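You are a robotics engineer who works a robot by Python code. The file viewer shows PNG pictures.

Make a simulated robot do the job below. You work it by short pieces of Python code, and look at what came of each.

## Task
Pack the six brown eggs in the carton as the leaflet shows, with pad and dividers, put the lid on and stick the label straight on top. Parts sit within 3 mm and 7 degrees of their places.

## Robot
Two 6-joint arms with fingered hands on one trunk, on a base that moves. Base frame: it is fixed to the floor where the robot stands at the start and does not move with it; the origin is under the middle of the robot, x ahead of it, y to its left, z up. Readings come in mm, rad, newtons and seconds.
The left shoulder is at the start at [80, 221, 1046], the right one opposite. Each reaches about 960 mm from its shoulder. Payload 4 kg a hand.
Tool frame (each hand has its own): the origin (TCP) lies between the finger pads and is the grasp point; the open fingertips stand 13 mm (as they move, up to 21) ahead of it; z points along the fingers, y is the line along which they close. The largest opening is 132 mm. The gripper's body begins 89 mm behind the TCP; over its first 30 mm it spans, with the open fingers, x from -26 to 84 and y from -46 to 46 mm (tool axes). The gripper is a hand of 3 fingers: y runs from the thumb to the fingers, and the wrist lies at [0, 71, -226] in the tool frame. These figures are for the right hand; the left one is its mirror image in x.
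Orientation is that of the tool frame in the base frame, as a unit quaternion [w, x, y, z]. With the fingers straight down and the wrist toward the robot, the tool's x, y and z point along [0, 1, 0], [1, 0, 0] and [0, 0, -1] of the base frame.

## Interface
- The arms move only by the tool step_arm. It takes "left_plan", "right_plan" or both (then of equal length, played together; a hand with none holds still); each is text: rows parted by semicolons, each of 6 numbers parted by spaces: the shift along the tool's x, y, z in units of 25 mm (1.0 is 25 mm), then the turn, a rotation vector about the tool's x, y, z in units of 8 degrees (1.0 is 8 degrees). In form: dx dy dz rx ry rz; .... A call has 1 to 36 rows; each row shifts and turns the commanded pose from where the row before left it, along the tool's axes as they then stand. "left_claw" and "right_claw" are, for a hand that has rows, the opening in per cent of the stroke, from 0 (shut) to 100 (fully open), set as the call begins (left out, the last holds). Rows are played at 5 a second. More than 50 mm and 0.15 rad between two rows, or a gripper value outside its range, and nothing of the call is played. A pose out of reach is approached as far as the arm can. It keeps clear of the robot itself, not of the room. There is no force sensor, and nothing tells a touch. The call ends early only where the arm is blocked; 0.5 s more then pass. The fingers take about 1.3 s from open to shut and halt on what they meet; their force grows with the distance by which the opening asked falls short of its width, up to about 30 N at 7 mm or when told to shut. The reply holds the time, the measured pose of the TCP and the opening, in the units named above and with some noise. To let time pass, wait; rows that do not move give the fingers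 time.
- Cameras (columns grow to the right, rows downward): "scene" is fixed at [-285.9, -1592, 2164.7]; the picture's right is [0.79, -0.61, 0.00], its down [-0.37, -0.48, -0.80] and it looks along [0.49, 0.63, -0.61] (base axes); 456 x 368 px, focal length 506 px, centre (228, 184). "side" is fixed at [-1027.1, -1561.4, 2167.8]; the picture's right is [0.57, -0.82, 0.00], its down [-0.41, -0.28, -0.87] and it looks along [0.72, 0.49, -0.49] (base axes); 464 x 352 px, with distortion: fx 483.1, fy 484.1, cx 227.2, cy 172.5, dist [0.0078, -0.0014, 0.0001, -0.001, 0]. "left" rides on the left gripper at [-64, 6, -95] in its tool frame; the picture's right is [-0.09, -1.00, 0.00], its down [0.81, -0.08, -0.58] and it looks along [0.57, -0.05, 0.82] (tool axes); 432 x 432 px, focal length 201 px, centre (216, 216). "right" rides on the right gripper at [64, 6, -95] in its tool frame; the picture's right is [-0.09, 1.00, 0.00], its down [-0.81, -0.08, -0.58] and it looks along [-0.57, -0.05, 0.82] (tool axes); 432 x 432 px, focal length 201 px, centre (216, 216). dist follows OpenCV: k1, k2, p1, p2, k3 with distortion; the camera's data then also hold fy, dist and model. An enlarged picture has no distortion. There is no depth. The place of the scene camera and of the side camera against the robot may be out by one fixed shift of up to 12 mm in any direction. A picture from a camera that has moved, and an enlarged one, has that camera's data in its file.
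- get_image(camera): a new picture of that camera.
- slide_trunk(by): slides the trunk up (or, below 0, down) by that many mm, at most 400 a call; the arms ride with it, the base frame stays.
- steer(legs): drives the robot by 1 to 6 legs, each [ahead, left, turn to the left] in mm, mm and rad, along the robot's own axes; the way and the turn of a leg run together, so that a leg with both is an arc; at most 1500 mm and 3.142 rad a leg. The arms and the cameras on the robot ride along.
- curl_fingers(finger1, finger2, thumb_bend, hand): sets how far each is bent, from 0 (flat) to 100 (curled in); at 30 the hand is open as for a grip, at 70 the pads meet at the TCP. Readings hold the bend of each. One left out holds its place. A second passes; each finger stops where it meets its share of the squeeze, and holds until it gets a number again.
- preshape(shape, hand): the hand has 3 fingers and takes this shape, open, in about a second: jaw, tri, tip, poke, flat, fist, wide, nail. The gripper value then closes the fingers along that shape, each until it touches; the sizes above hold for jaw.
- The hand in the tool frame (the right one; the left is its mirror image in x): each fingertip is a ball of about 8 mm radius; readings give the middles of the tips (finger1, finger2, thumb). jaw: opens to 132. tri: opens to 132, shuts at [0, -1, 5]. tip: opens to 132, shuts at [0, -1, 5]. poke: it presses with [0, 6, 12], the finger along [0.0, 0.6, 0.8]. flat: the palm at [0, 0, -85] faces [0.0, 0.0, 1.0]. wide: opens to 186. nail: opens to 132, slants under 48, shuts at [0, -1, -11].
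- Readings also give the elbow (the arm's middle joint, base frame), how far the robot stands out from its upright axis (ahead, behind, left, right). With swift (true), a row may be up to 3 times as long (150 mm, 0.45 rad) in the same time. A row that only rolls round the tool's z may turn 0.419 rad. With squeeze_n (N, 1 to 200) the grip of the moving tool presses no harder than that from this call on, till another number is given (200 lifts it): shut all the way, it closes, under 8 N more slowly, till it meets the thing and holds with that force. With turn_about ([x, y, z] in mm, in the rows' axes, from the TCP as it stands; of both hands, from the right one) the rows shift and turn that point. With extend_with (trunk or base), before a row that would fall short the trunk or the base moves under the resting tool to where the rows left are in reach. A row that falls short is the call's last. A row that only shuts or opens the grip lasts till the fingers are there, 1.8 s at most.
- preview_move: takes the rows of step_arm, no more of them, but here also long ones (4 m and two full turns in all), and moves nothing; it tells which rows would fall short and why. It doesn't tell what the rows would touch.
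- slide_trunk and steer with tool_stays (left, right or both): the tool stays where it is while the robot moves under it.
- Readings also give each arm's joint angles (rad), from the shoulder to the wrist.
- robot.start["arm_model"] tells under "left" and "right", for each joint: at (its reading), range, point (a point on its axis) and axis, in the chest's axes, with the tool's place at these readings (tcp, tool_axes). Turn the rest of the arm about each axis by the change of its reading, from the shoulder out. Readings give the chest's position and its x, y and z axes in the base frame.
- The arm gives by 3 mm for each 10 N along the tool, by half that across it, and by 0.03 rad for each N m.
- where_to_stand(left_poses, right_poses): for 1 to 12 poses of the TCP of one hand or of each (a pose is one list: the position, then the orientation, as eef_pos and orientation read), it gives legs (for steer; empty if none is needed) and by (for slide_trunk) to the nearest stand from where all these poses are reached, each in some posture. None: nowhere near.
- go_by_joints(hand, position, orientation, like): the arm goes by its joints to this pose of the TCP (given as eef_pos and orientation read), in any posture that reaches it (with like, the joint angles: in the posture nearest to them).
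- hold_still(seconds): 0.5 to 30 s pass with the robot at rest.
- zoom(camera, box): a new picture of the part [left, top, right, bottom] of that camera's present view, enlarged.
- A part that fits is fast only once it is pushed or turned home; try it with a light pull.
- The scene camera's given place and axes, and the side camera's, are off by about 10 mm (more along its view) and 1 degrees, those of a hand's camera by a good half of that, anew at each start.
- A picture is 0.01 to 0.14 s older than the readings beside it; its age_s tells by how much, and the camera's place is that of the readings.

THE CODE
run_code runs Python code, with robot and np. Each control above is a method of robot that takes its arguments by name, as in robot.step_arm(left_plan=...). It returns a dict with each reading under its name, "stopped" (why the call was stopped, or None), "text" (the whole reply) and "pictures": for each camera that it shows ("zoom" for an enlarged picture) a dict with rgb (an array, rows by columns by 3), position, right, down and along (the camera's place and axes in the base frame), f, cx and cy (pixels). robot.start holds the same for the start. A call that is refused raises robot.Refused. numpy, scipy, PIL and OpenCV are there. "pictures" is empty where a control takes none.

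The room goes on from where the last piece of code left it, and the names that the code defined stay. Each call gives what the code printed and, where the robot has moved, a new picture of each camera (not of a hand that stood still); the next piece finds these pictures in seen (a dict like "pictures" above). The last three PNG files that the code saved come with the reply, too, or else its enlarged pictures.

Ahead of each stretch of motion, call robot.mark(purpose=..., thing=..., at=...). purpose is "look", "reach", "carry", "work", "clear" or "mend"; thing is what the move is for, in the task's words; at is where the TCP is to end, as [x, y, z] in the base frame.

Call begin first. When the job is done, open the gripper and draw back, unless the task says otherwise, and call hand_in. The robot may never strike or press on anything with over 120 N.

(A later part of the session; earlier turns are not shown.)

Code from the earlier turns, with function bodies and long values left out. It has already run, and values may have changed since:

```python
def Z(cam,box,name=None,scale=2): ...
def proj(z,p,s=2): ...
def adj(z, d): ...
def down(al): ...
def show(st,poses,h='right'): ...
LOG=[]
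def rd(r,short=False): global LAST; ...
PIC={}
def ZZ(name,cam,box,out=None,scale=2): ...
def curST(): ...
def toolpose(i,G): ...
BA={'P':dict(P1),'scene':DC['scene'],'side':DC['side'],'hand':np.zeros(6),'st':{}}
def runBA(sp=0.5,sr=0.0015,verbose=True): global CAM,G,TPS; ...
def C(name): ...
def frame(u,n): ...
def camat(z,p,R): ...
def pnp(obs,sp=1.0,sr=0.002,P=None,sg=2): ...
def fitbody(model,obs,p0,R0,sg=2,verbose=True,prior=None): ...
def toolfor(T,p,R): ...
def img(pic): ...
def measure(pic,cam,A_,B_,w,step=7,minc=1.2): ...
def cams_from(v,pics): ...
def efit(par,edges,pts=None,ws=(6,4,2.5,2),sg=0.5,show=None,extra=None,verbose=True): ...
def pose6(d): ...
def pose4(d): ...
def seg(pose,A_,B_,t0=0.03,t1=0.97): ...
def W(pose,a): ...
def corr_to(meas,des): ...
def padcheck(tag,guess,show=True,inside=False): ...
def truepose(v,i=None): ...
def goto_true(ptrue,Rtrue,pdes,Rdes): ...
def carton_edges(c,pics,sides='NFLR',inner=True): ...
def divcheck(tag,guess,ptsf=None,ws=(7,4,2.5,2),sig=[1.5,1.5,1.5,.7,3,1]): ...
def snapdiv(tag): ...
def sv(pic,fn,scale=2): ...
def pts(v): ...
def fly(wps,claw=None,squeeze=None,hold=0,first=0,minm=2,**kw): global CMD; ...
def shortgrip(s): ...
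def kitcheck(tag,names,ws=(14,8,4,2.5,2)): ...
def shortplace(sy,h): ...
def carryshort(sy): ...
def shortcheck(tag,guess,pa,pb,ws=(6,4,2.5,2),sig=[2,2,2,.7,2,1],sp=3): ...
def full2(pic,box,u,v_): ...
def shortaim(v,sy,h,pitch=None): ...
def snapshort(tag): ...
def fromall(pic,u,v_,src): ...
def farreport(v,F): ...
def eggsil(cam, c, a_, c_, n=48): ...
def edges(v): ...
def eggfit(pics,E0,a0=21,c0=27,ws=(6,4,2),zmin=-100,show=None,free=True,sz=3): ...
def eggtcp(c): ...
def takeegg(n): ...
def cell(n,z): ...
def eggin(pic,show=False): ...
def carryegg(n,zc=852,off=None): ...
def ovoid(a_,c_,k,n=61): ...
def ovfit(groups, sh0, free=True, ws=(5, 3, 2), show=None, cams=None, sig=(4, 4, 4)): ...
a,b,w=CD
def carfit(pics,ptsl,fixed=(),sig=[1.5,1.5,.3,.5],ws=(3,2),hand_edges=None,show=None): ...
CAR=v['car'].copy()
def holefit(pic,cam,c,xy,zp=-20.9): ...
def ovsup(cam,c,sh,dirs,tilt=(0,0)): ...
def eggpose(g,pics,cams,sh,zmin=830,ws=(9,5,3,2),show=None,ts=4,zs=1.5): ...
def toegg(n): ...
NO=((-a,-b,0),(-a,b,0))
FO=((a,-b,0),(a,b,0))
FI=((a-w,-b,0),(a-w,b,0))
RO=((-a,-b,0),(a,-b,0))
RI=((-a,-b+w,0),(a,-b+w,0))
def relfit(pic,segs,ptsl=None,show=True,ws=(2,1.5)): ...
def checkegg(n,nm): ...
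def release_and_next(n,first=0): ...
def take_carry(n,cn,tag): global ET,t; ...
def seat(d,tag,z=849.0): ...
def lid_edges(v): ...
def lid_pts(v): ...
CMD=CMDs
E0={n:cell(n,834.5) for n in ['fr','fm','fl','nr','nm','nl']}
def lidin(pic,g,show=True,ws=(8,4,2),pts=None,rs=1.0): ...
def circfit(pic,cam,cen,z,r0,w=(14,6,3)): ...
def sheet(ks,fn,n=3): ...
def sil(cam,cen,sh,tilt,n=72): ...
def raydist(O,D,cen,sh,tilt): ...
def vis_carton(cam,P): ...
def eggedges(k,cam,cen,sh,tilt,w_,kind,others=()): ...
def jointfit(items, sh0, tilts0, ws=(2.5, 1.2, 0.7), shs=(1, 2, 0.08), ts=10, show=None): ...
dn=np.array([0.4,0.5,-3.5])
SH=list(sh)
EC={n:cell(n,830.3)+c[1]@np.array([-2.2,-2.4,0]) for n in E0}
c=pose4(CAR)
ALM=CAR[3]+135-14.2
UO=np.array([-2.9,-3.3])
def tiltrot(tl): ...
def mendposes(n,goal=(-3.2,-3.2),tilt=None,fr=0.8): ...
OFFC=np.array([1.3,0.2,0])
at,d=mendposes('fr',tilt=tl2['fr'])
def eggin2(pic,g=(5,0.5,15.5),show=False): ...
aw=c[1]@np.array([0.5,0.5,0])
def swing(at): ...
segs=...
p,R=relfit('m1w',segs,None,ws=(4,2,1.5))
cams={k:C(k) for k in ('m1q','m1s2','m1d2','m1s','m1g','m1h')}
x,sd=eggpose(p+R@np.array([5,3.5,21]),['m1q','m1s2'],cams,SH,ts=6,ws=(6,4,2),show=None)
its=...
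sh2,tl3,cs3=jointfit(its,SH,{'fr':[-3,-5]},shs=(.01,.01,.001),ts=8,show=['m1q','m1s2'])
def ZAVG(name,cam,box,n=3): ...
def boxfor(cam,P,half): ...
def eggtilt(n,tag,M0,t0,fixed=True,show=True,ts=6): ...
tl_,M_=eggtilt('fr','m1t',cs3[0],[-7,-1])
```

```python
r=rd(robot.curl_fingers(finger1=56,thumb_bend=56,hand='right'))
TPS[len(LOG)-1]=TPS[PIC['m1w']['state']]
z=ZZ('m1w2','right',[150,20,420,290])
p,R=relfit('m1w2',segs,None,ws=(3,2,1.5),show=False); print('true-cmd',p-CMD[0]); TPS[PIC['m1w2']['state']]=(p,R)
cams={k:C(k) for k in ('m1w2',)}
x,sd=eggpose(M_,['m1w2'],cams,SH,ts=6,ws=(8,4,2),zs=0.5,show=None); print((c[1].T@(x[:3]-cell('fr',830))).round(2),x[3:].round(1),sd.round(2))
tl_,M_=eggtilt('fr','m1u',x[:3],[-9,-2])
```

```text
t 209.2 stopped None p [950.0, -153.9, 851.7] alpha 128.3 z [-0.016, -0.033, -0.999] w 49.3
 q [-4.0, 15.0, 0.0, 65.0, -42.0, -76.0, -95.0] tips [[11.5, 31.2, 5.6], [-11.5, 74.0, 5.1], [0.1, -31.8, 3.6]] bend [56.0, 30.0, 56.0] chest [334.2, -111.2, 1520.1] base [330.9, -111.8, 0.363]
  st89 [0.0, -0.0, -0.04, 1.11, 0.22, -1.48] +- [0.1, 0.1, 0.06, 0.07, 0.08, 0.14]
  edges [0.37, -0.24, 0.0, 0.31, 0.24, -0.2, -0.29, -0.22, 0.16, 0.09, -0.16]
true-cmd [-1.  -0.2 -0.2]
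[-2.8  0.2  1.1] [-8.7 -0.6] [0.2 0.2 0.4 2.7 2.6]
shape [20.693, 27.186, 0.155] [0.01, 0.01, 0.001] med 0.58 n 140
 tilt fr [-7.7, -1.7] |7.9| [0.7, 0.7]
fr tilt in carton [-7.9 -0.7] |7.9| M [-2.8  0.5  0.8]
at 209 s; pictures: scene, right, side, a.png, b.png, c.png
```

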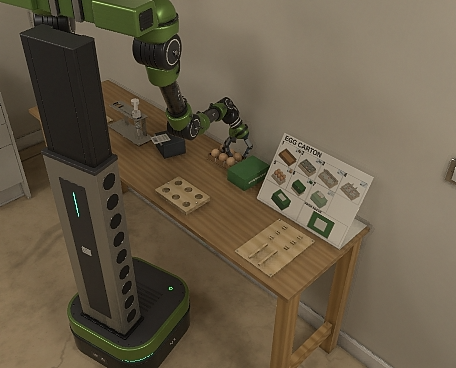

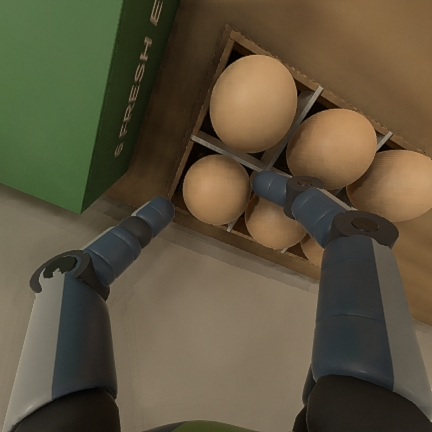

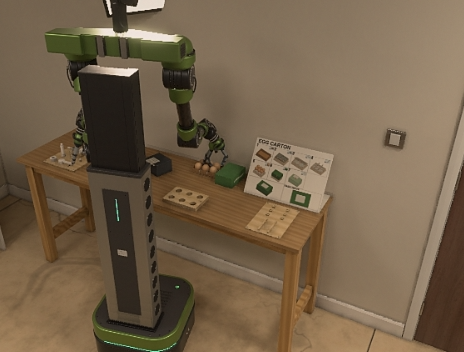

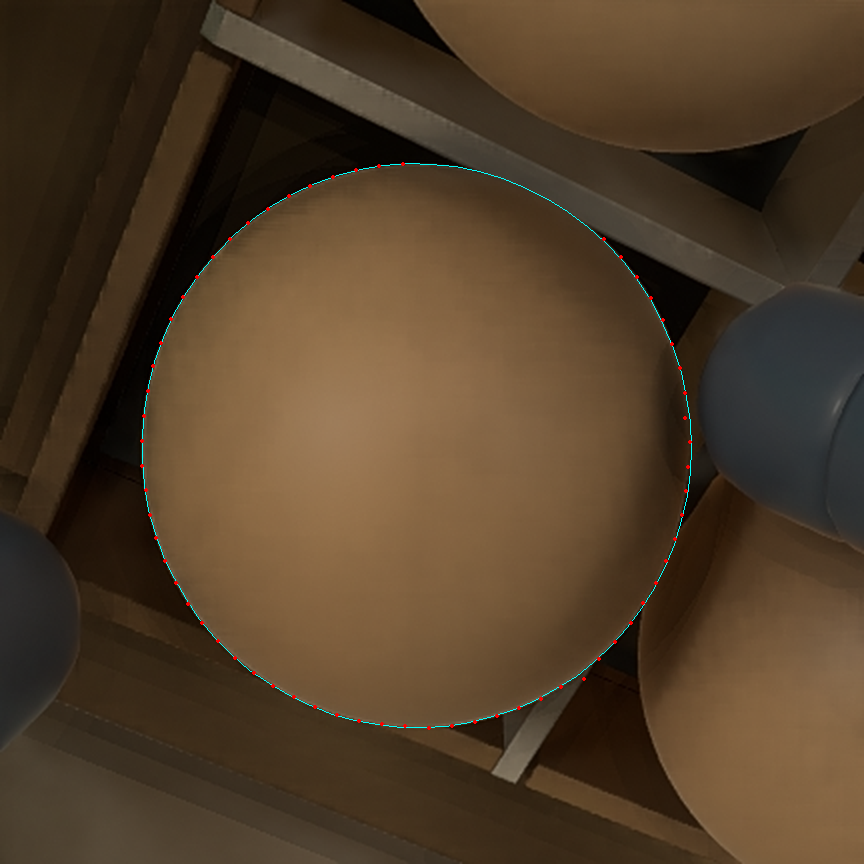

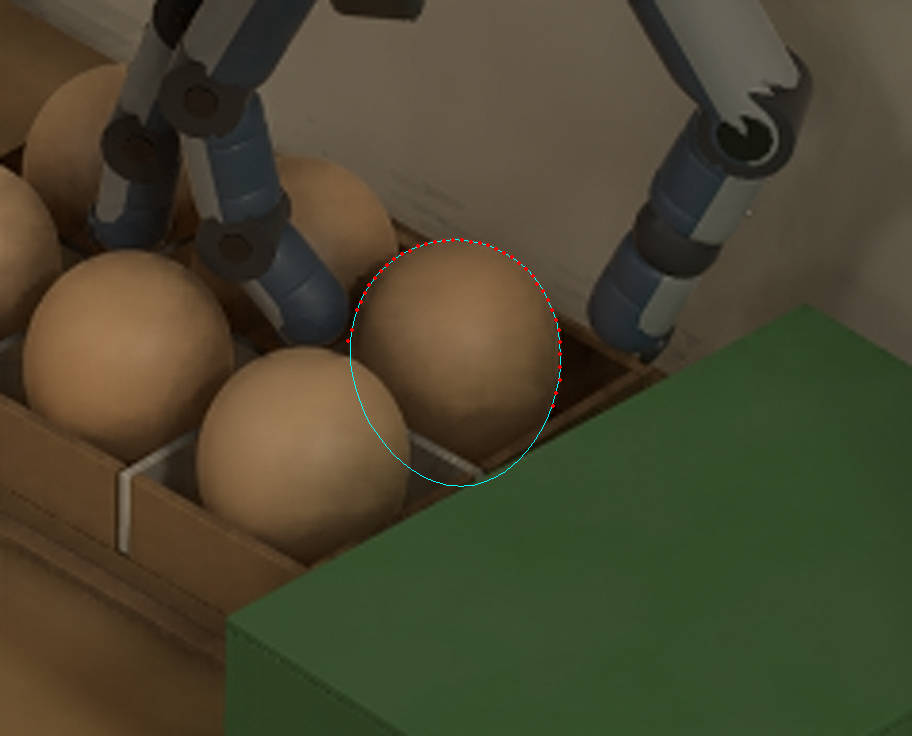

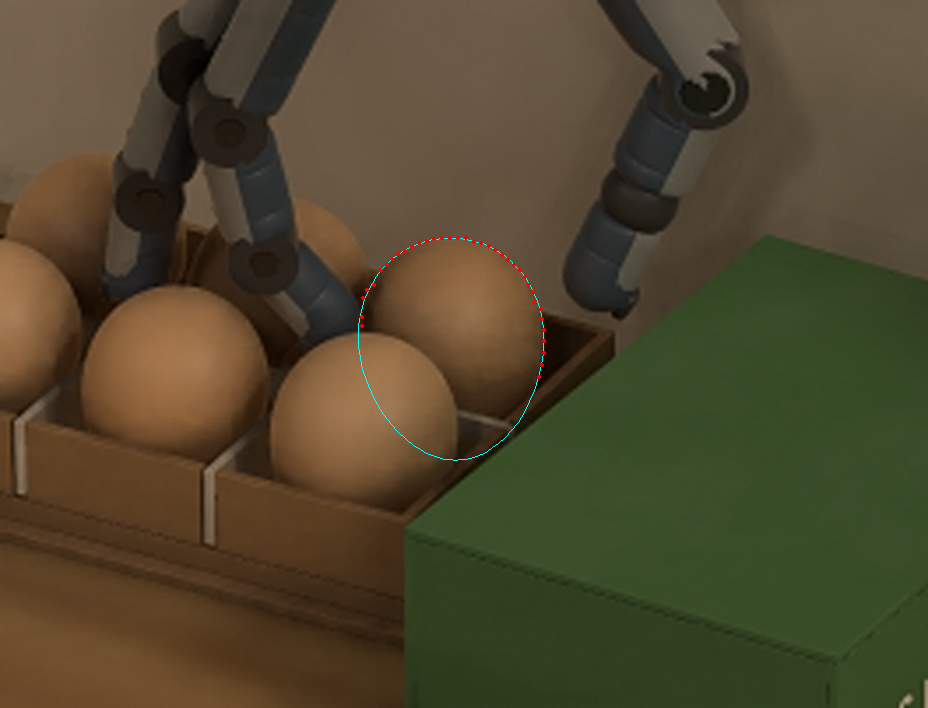

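```python
OCC=[]
_ee=eggedges
def eggedges(k,cam,cen,sh,tilt,w_,kind,others=()):
    m=_ee(k,cam,cen,sh,tilt,w_,kind,others)
    if len(m)==0: return m
    i=PIC[k]['state']; p_,R_=TPS[i] if i in TPS else toolpose(i,G); keep=np.ones(len(m),bool)
    for j,tp in enumerate(LOG[i]['right_fingertips']):
        for f_ in (0,0.5,1):
            q=p_+R_@(np.array(tp)+f_*np.array([0,(-9 if j==2 else 13),(-19 if j==2 else -13)]))
            uv=proj(cam,q,1); rad=11*cam['f']/((q-cam['position'])@cam['along']); keep&=np.linalg.norm(m-uv,axis=1)>rad
    return m[keep]
GOAL_T=np.array([-0.7,-4.3]); GOAL_M=np.array([-1.0,-2.3])
def b2(v): return (c[1]@np.r_[v[:2],0])[:2]
def c2(v): return (c[1].T@np.r_[v[:2],0])[:2]
UT=np.array([5.8,-0.3,15.0])
def grip_pose(M,tl,fr=0.85):
    d=b2(GOAL_T)-tl; M=np.r_[M[:2],830.4]; U=M+4*tiltrot(tl)[:,2]
    R0=tiltrot(-d*fr)@down(ALM); return U-R0@UT+OFFC,R0
p0,R0=grip_pose(M_,np.array([-8.2,-1.5])); print(p0,CMD[0])
r=fly([(p0,R0,4)],w=0.07,squeeze=9)
z=ZZ('m2g','right',[120,100,310,290]); t=eggin2('m2g',g=UT)
r=rd(robot.curl_fingers(finger1=63,thumb_bend=60,hand='right'))
z=ZZ('m2p','right',[120,100,310,290],'a.png'); t2=eggin2('m2p',g=t)
```

```text
[ 949.1 -151.3  849.6] [ 952.2 -154.3  850.4]
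t 210.3 stopped None p [948.7, -151.5, 851.9] alpha 128.3 z [0.114, -0.043, -0.993] w 48.3
 q [-6.0, 11.0, 0.0, 70.0, -47.0, -73.0, -89.0] tips [[12.2, 30.5, 4.9], [-11.5, 74.0, 5.1], [0.1, -31.8, 3.6]] bend [56.0, 30.0, 56.0] chest [333.2, -110.9, 1519.8] base [330.9, -111.8, 0.363]
 err [-0.4 -0.2  2.3] [-0.02, 0.3, 0.03] rows 4 margin (40, 4)
a,c [21.0, 23.1] n 47 med 0.0752961947840248
egg in tool [ 6.8 -0.1 15.1]
t 211.7 stopped None p [947.3, -149.6, 850.5] alpha 128.3 z [0.114, -0.043, -0.993] w 38.2
 q [-6.0, 11.0, 0.0, 70.0, -47.0, -73.0, -89.0] tips [[12.3, 25.6, 7.1], [-11.5, 74.0, 5.1], [-0.2, -26.4, 3.6]] bend [59.0, 30.0, 60.0] chest [333.5, -110.7, 1519.7] base [330.8, -111.8, 0.363]
a,c [21.0, 23.1] n 46 med 0.06750270155063384
egg in tool [ 6.3 -0.6 14. ]
at 212 s; pictures: scene, right, side, a.png
```

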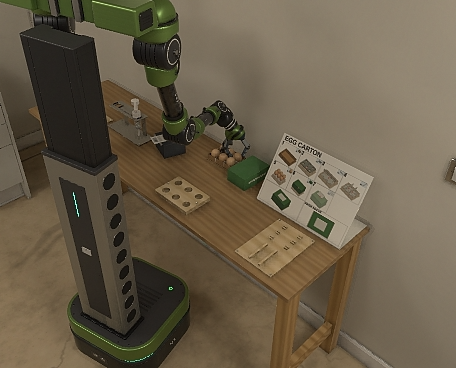

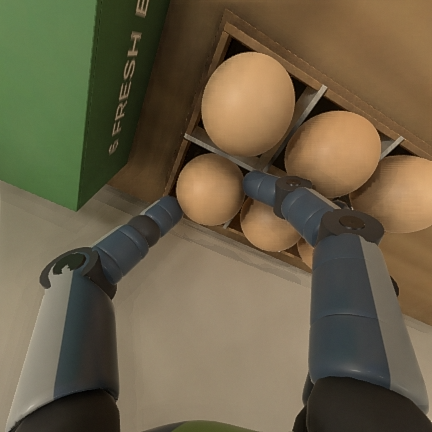

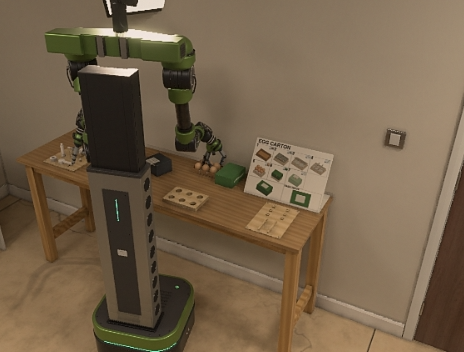

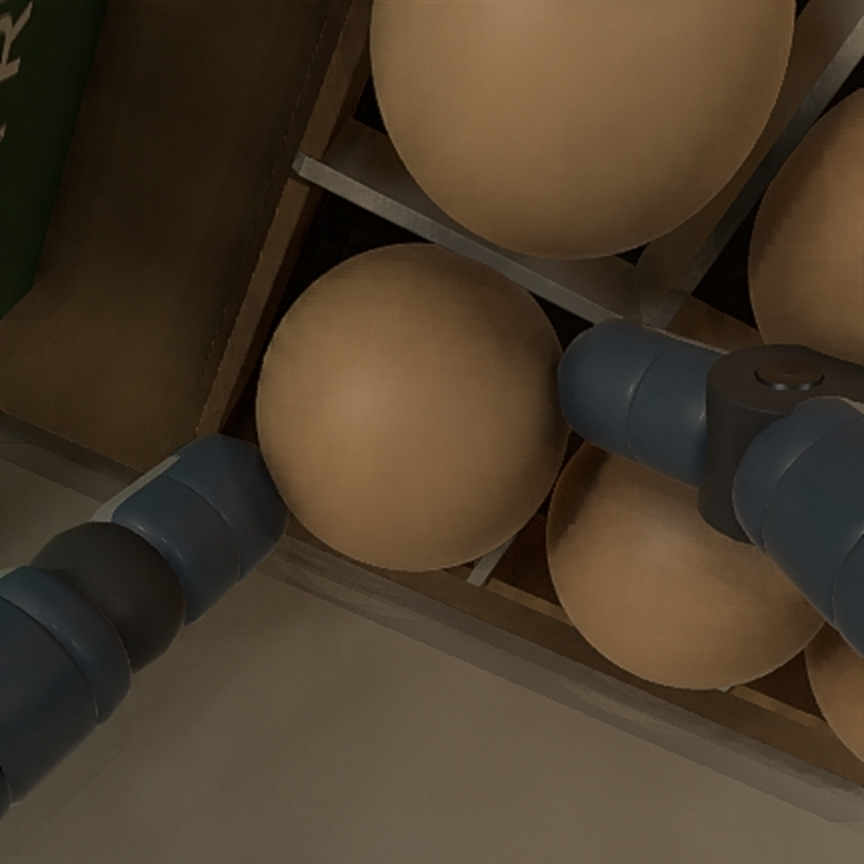

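```python
r=fly([(CMD[0]+[0,0,3.5]+c[1]@np.array([0.6,-0.6,0]),CMD[1],3)])
z=ZZ('m2l','right',[120,100,310,290]); t3=eggin2('m2l',g=t2)
def handfit(tag,segs,box=[150,20,420,290],show=False):
    ZZ(tag,'right',box); p,R=relfit(tag,segs,None,ws=(4,2,1.5),show=show); print('true-cmd',p-CMD[0]); TPS[PIC[tag]['state']]=(p,R); return p,R
SEG={'fr':segs}
p,R=handfit('m2w',segs)
tl_,M_=eggtilt('fr','m2t',p+R@t3-4*tiltrot([-8,-2])[:,2],[-8,-2])
```

```text
t 213.2 stopped None p [948.7, -152.7, 853.5] alpha 128.3 z [0.114, -0.043, -0.993] w 35.8
 q [-6.0, 11.0, 0.0, 70.0, -47.0, -73.0, -89.0] tips [[12.1, 24.8, 8.1], [-11.5, 74.0, 5.1], [-0.1, -25.5, 4.9]] bend [59.0, 30.0, 62.0] chest [333.6, -110.8, 1519.7] base [330.9, -111.8, 0.363]
 err [-1.1 -0.9  0.4] [-0.02, 0.3, 0.03] rows 4 margin (42, 4)
a,c [21.0, 23.1] n 46 med 0.07284710261007434
egg in tool [ 5.8 -1.5 18.3]
  st92 [-0.0, 0.01, -0.01, -0.06, 1.4, -0.17] +- [0.1, 0.1, 0.05, 0.06, 0.07, 0.17]
  edges [0.01, -0.0, -0.0, -0.16, 0.0, 0.03, 0.1, -0.01, 0.09, -0.05, None]
true-cmd [-1.3 -0.5  0.3]
shape [20.693, 27.186, 0.155] [0.01, 0.01, 0.001] med 0.49 n 98
 tilt fr [-12.0, -2.3] |12.2| [0.7, 0.7]
fr tilt in carton [-12.2  -0.7] |12.2| M [-1.2 -1.7  1.3]
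at 213 s; pictures: scene, right, side, a.png, b.png, c.png
```

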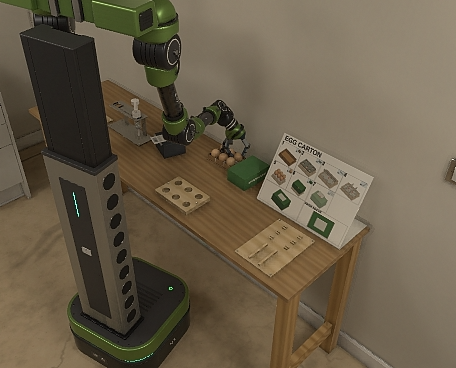

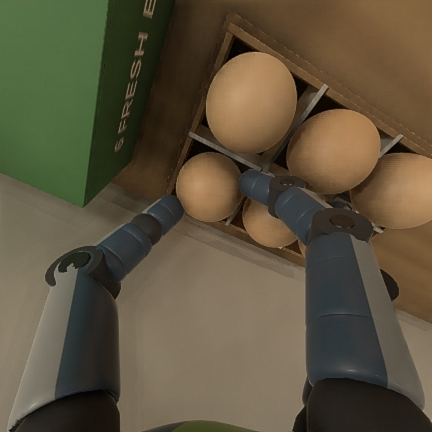

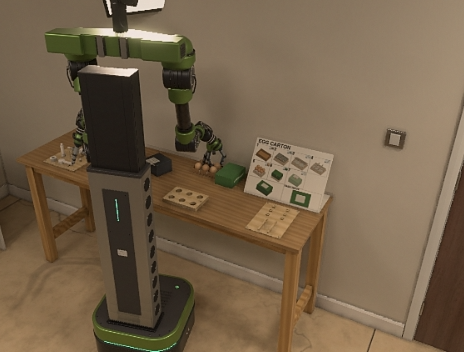

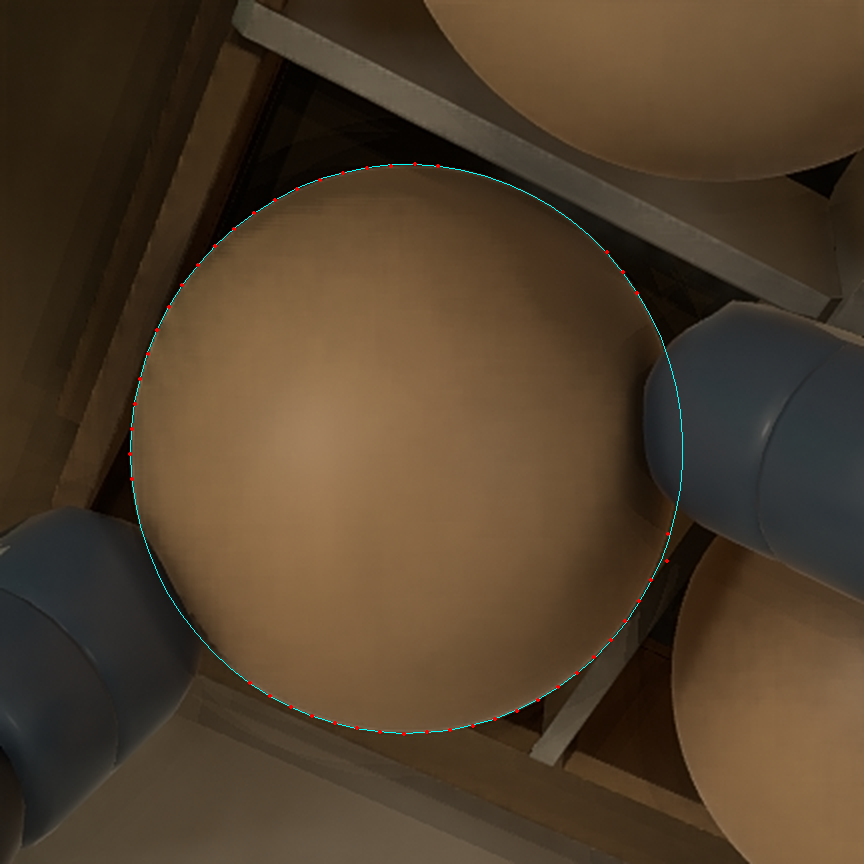

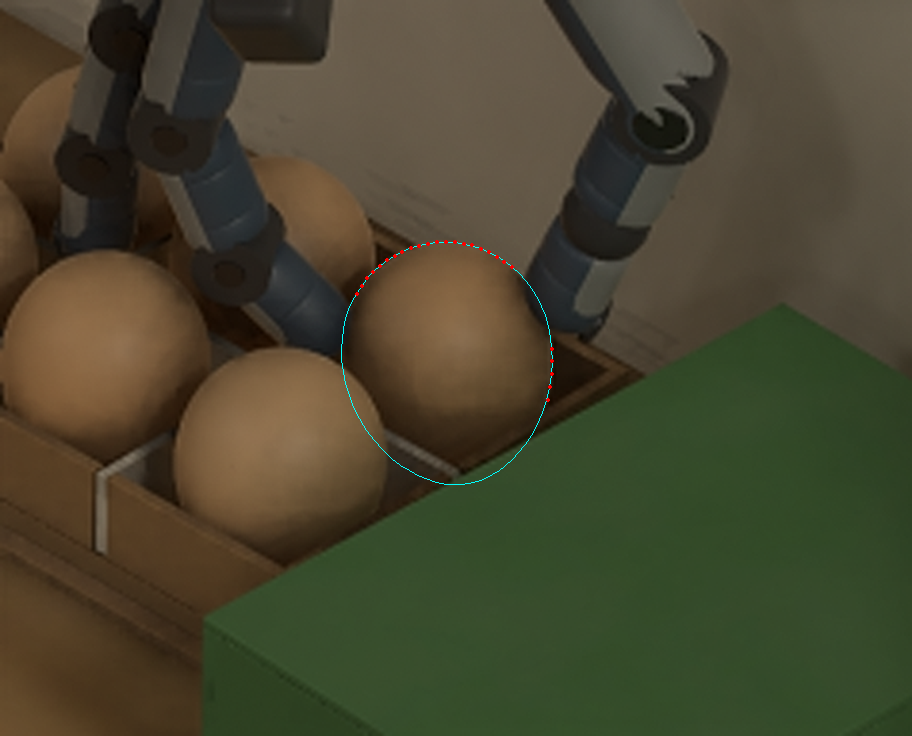

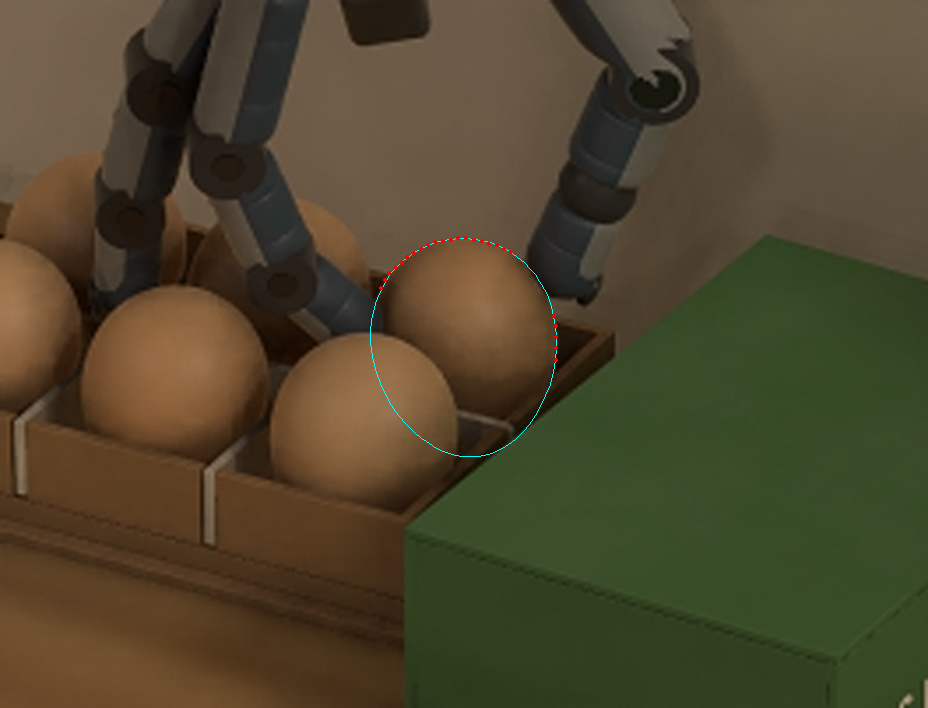

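```python
def turn_about(Mtrue,dtl,dM,off,lift=0,w=0.05):
    M=Mtrue-off; c0,R0=CMD[0].copy(),CMD[1].copy()
    def P(f,dz): Q=tiltrot(dtl*f); return (M+Q@(c0-M)+dM*f+[0,0,dz],Q@R0,3.)
    return fly([P(0.1,lift),P(0.9,lift),P(1,0)] if lift else [P(1,0)],w=w)
off=p-CMD[0]
r=turn_about(M_,b2(np.array([9.5,-3.6])),c[1]@np.array([0.1,-0.4,-0.3]),off)
z=ZZ('m2l2','right',[120,100,310,290]); t3=eggin2('m2l2',g=t3)
p,R=handfit('m2w2',segs)
tl_,M_=eggtilt('fr','m2u',p+R@t3-4*tiltrot([-2,-4])[:,2],[-2,-4])
```

```text
t 214.9 stopped None p [952.4, -150.6, 852.5] alpha 128.5 z [-0.051, -0.005, -0.999] w 34.6
 q [-3.0, 16.0, 0.0, 65.0, -39.0, -76.0, -97.0] tips [[12.5, 22.8, 9.8], [-11.5, 74.0, 5.1], [0.9, -24.0, 4.0]] bend [59.0, 30.0, 60.0] chest [333.7, -110.9, 1519.7] base [330.9, -111.8, 0.363]
 err [-1.3  2.5 -0. ] [-0.17, -0.1, 0.01] rows 6 margin (39, 4)
a,c [21.0, 23.1] n 45 med 0.04966292615504377
egg in tool [ 5.  -2.5 18.5]
  st93 [-0.0, 0.0, -0.11, 1.45, -2.73, 0.07] +- [0.1, 0.1, 0.06, 0.08, 0.09, 0.15]
  edges [-0.04, 0.04, 0.1, -0.23, 0.01, 0.49, -0.1, -0.9, 0.22, 0.06, -0.04]
true-cmd [-1.  -2.5  1.2]
shape [20.692, 27.186, 0.155] [0.01, 0.01, 0.001] med 0.48 n 98
 tilt fr [-10.0, -2.9] |10.4| [0.9, 0.8]
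fr tilt in carton [-10.3  -1.6] |10.4| M [ 0.6 -4.8  1.6]
at 215 s; pictures: scene, right, side, a.png, b.png, c.png
```

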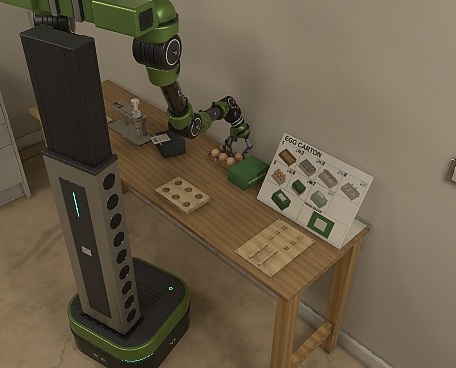

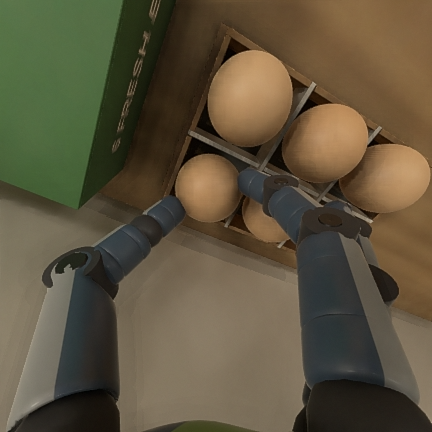

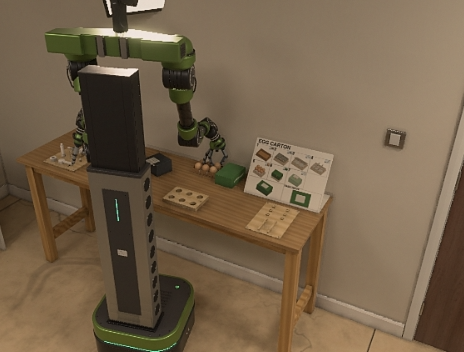

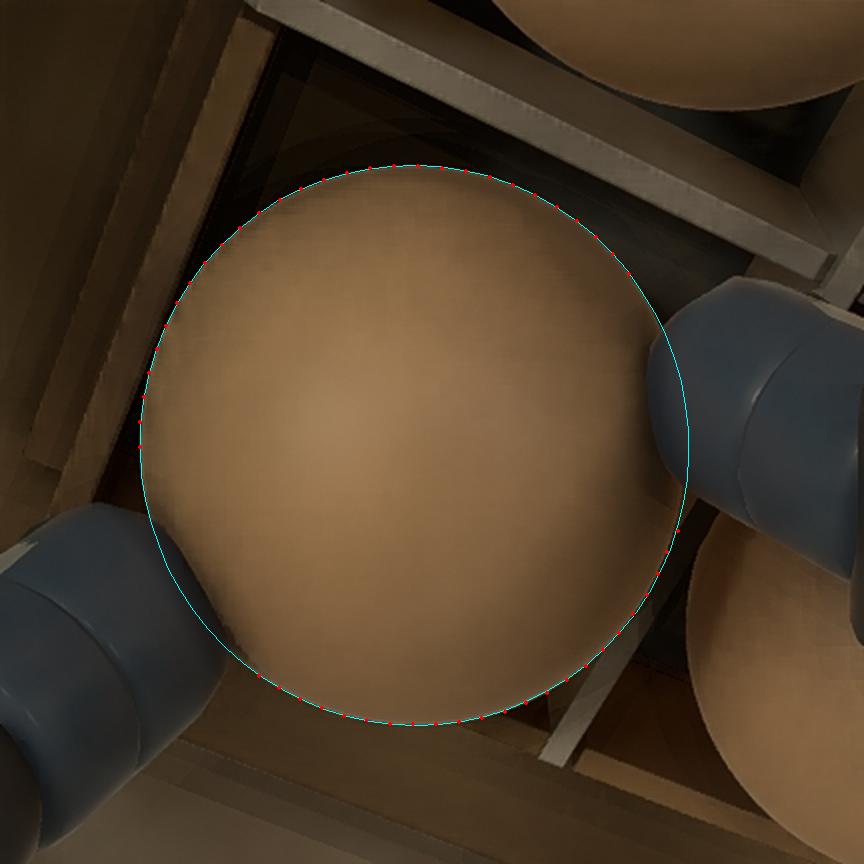

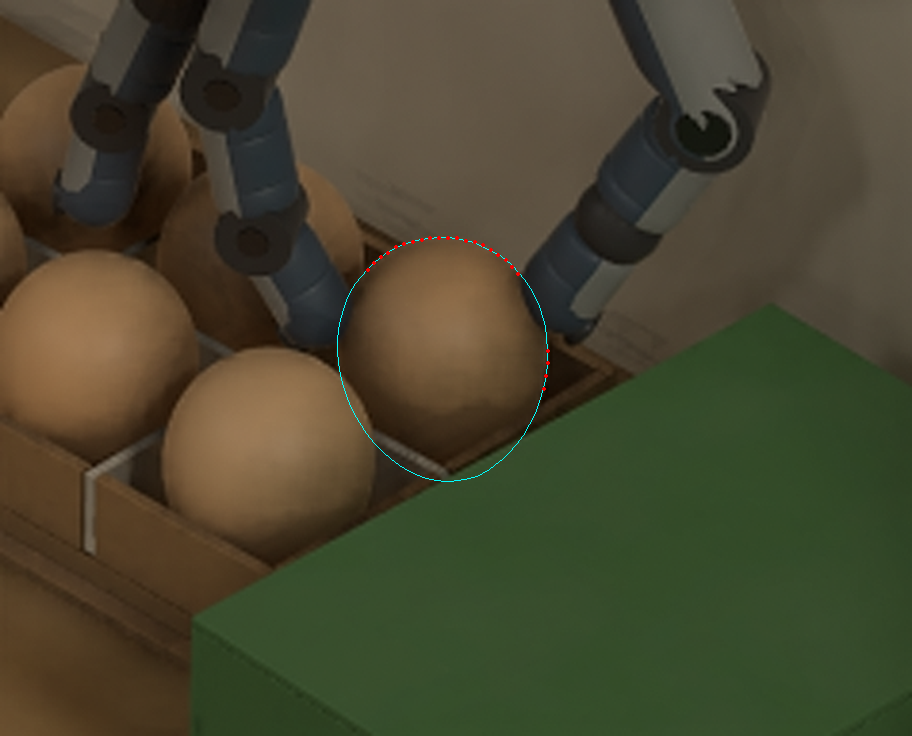

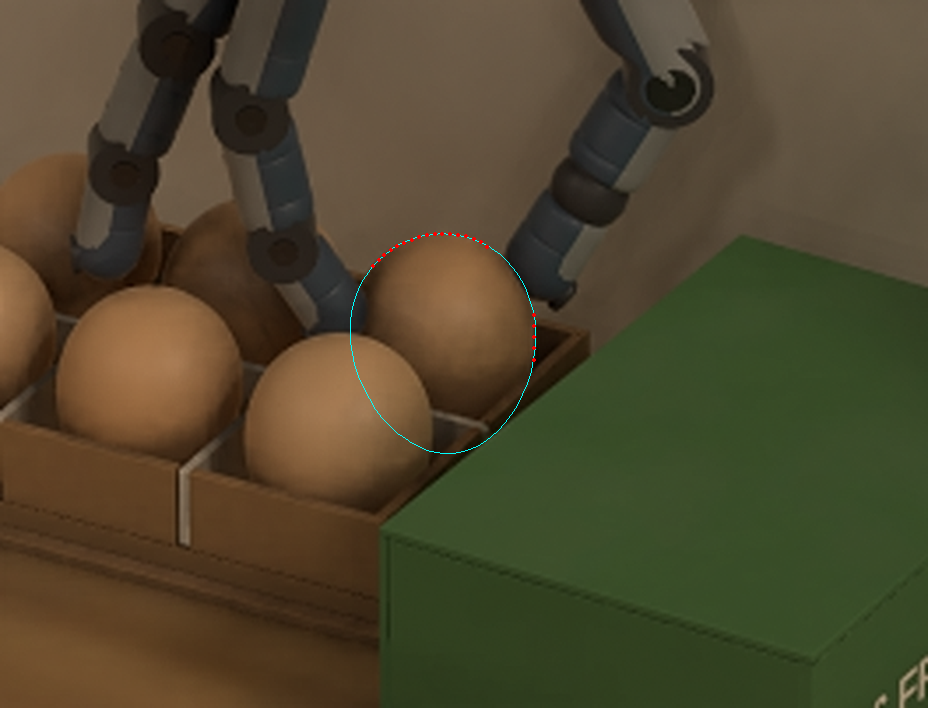

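```python
r=rd(robot.curl_fingers(finger1=56,thumb_bend=56,hand='right'))
z=ZZ('m2w3','right',[150,20,420,290],'a.png')
print(proj(C('m2w3'),np.array([W(c,x) for x in [(a,-b,0),(-a,-b,0),(-a,b,0),(0,-b,0)]])))
```

```text
t 216.3 stopped None p [952.5, -151.7, 852.8] alpha 128.5 z [-0.051, -0.005, -0.999] w 51.4
 q [-3.0, 16.0, 0.0, 65.0, -39.0, -76.0, -97.0] tips [[11.7, 33.4, 7.2], [-11.5, 74.0, 5.1], [0.0, -32.2, 4.0]] bend [54.0, 30.0, 56.0] chest [334.2, -109.3, 1520.3] base [330.9, -111.8, 0.363]
[[ 36.7 586.2]
 [252.4  21.8]
 [919.  464.5]
 [122.  362.9]]
at 216 s; pictures: scene, right, side, a.png
```

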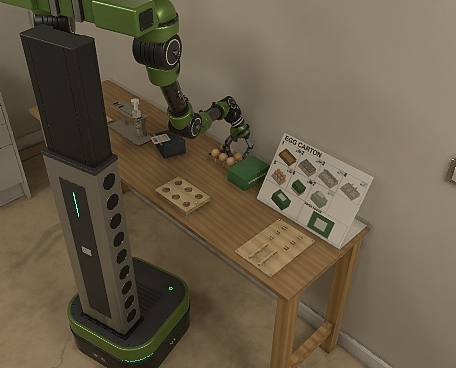

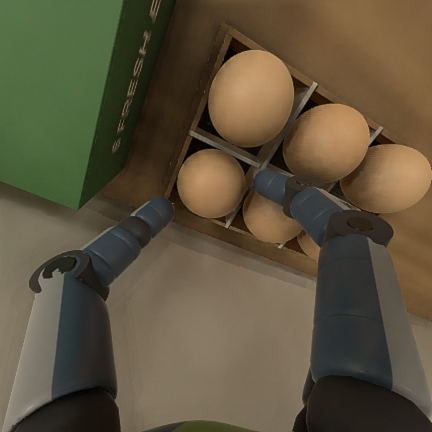

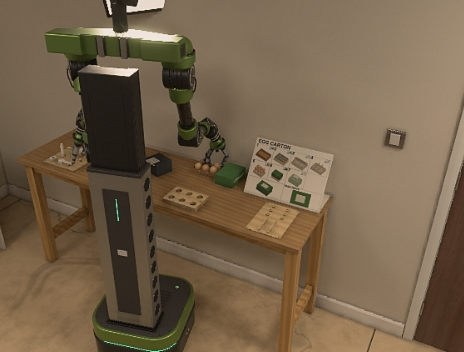

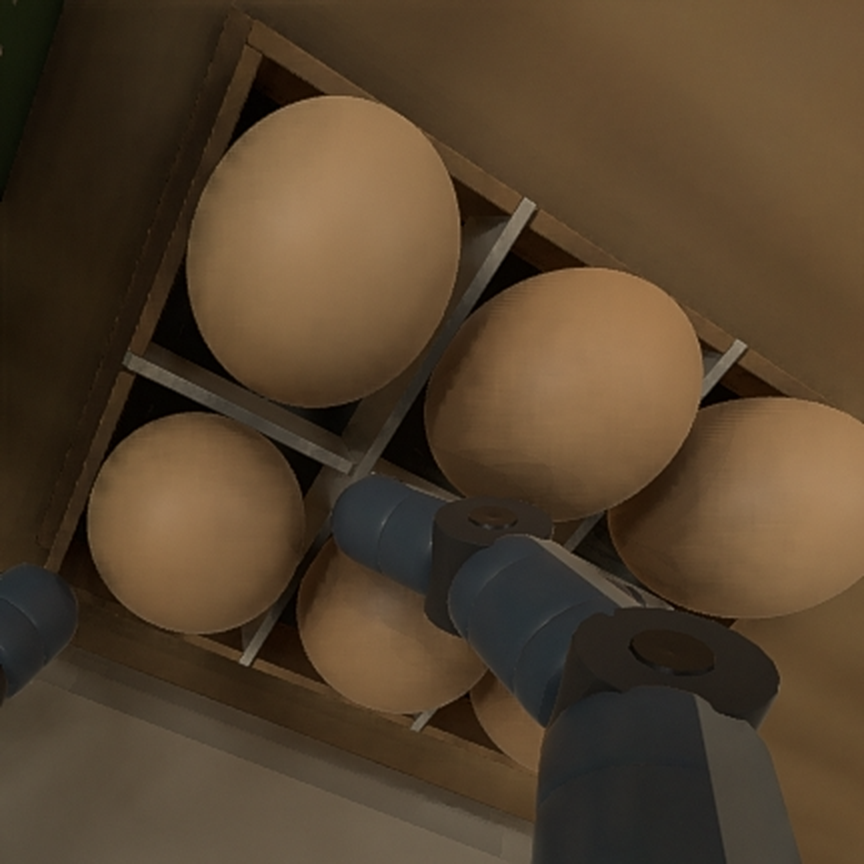

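```python
p,R=relfit('m2w3',segs,[((-a,-b,0),(252,19)),((0,-b,0),(124,361)),((-a,-24.2,0),(531,201)),((a,-24.2,0),(244,664))],ws=(2,1.5),show=False); print('true-cmd',p-CMD[0]); TPS[PIC['m2w3']['state']]=(p,R)
cams={k:C(k) for k in ('m2w3',)}
x,sd=eggpose(cell('fr',830.8)+c[1]@np.array([-2.5,-1.5,0]),['m2w3'],cams,SH,ts=6,ws=(6,4,2),zs=0.5,show=None); print((c[1].T@(x[:3]-cell('fr',830))).round(2),x[3:].round(1),sd.round(2))
tl_,M_=eggtilt('fr','m2v',x[:3],[-7,-4])
its=[('m2w3',EC[n],'car',n,[EC[m]+[-.7,-.7,4] for m in EC if m!=n]) for n in ('nr','nm','nl','fm')]
sh2,tl3,cs3=jointfit(its,SH,{n:[-7,-12] for n in ('nr','nm','nl','fm')},shs=(.01,.01,.001),ts=5)
for it,cc_ in zip(its,cs3): print(it[0],it[3],c2(tl3[it[3]]).round(1),(c[1].T@(cc_-cell(it[3],830))).round(1))
```

```text
st94 [0.01, 0.01, 0.01, 0.57, -0.07, 0.07] +- [0.1, 0.1, 0.05, 0.07, 0.07, 0.13]
  edges [-0.01, -0.04, -0.03, 0.1, 0.14, -0.29, -0.13, 0.04, 0.13, 0.09, -0.24]
true-cmd [-1.2  0.2  0.5]
[-2.3 -2.2  1.4] [-15.6  -1.4] [0.3 0.3 0.5 3.9 4. ]
shape [20.691, 27.186, 0.155] [0.01, 0.01, 0.001] med 0.65 n 145
 tilt fr [-18.5, -3.3] |18.8| [1.0, 1.0]
fr tilt in carton [-18.8  -0.8] |18.8| M [-1.9 -2.1  1.3]
shape [20.692, 27.185, 0.155] [0.01, 0.01, 0.001] med 0.42 n 172
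 tilt nr [-9.3, -12.2] |15.3| [2.5, 2.2]
 tilt nm [-6.3, -14.0] |15.3| [1.4, 2.7]
 tilt nl [-5.8, -12.8] |14.0| [1.6, 2.9]
 tilt fm [-10.1, -5.7] |11.7| [6.2, 4.6]
m2w3 nr [-10.8 -10.8] [-2.1 -2.3  1.2]
m2w3 nm [ -8.1 -13. ] [-2.3 -2.7  1.3]
m2w3 nl [ -7.4 -11.9] [-2.6 -2.8  0.6]
m2w3 fm [-10.8  -4.3] [-2.3 -3.   0.4]
at 216 s; pictures: a.png, b.png, c.png
```

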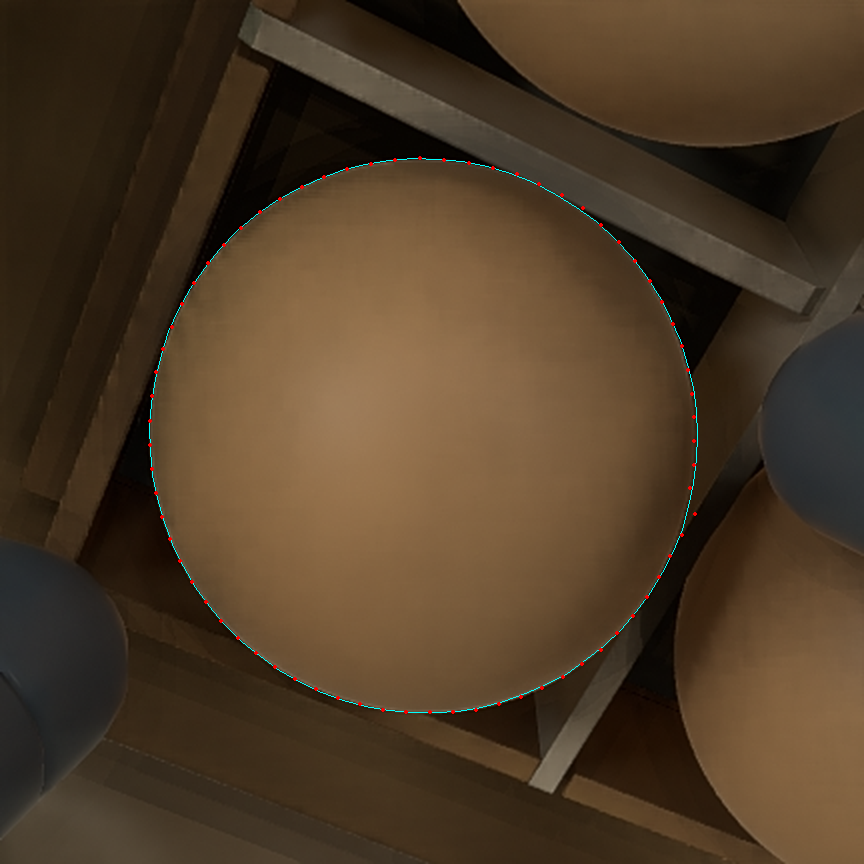

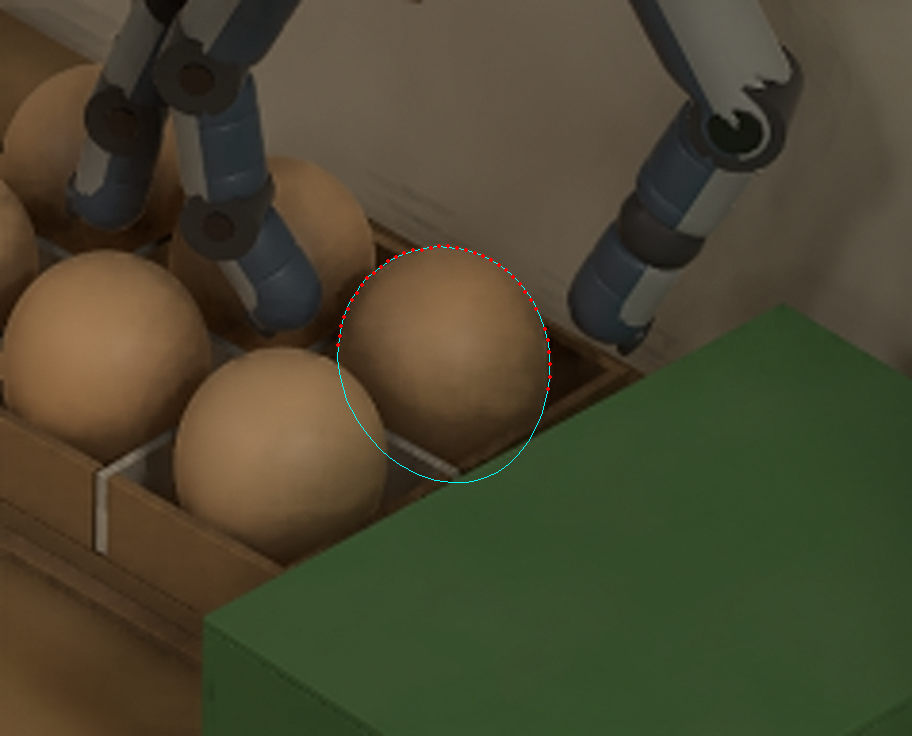

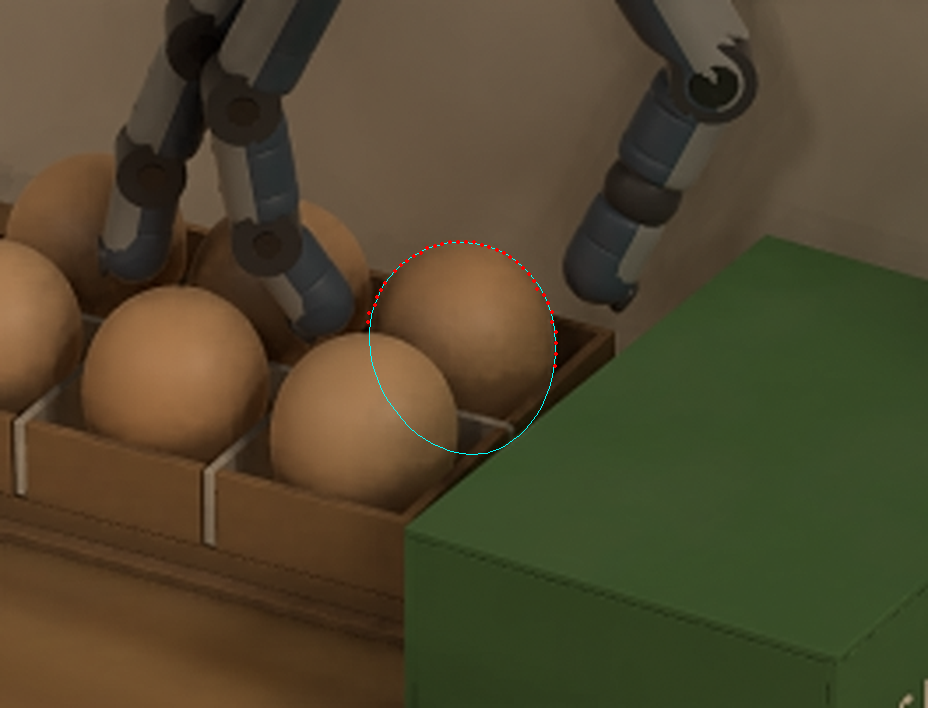

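```python
its=[]
for k in ('e2g','e2c','e3g','e3c','e4g','e4c','e5g','e5c','e6g','e6c'):
    i=PIC[k]['state']; p_,R_=TPS[i]; its.append((k,p_+R_@np.array([-0.6,0.2,14.4])+dn,'free',k,[]))
_=jointfit(its,SH,{k[0]:[-5,-6] for k in its},shs=(.01,.01,.001),ts=8)
UT3=np.array([-0.4,0.3,15.2])
def jawpose(M,tl,al,endlean=(1,1)):
    d=b2(GOAL_T)-tl; M=np.r_[M[:2],830.4]; U=M+4*tiltrot(tl)[:,2]
    R0=tiltrot(b2(np.array(endlean))-d)@down(al); return U-R0@UT3+OFFC,R0
def clear(n,p,R,op,U=None):
    p=p-OFFC; o=[]; y=op/2+8
    for nm_,tp in (('f1',[12.3,y,5.2]),('f2',[-12.3,y,5.2]),('th',[0,-y-1,4]),('k1',[12.3,y+14,-7.3]),('k2',[-12.3,y+14,-7.3]),('kt',[0,-y-11,-15])):
        q=p+R@np.array(tp); ds={m:np.linalg.norm(q-(cell(m,834.4)+c[1]@np.r_[UO,0])) for m in E0 if m!=n}; m=min(ds,key=ds.get)
        o.append('%s %s %.1f z%.0f'%(nm_,m,ds[m],q[2]))
    print('  ',' | '.join(o))
tlfr=np.array([-17.,-3.])
p0,R0=jawpose(M_,tlfr,CAR[3]+90,(1,0)); clear('fr',p0,R0,38)
p1,R1=jawpose(cell('fr',0)+c[1]@np.r_[GOAL_M,0],b2(GOAL_T),CAR[3]+90,(1,0)); clear('fr',p1,R1,38)
show(curST(),{'h':(p0+[0,0,28],R0),'a':(p0,R0),'b':(p1,R1)})
```

```text
shape [20.691, 27.186, 0.155] [0.01, 0.01, 0.001] med 0.27 n 430
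 tilt e2g [-6.0, -7.7] |9.8| [1.3, 1.3]
 tilt e2c [-6.0, -6.4] |8.7| [1.2, 1.1]
 tilt e3g [-5.5, -7.8] |9.6| [1.3, 1.1]
 tilt e3c [-5.0, -7.8] |9.3| [1.1, 1.2]
 tilt e4g [-6.0, -6.3] |8.6| [1.1, 1.2]
 tilt e4c [-5.0, -5.3] |7.3| [1.1, 1.2]
 tilt e5g [-6.3, -7.3] |9.6| [1.4, 1.2]
 tilt e5c [-3.5, -6.3] |7.2| [1.1, 1.2]
 tilt e6g [-4.9, -7.1] |8.7| [1.3, 1.1]
 tilt e6c [-2.6, -6.0] |6.6| [0.9, 1.0]
   f1 fm 25.4 z839 | f2 fm 24.3 z845 | th nr 53.2 z847 | k1 fm 24.5 z850 | k2 fm 23.4 z857 | kt nr 61.3 z866
   f1 fm 25.7 z845 | f2 fm 27.0 z844 | th nr 58.2 z846 | k1 fm 26.0 z857 | k2 fm 27.3 z857 | kt nr 69.7 z865
stand (334.2, -109.3, np.float64(20.903410038856673), 1520.3) shoulder [ 486.1 -287.8 1520.6]
h            [ -7   9  75 -46 -89 -62] m  26 | [ -7   9  75 134  89 118] m  26 [ 574. -241. 1157.]
a            [ -7  11  69 -46 -86 -58] m  29 | [ -7  11  69 134  86 122] m  29 [ 581. -237. 1159.]
b            [ -3  22  56 -38 -91 -71] m  24 | [ -3  22  56 142  91 109] m  22 [ 645. -218. 1186.]
at 216 s; pictures: none, as the robot has not moved
```

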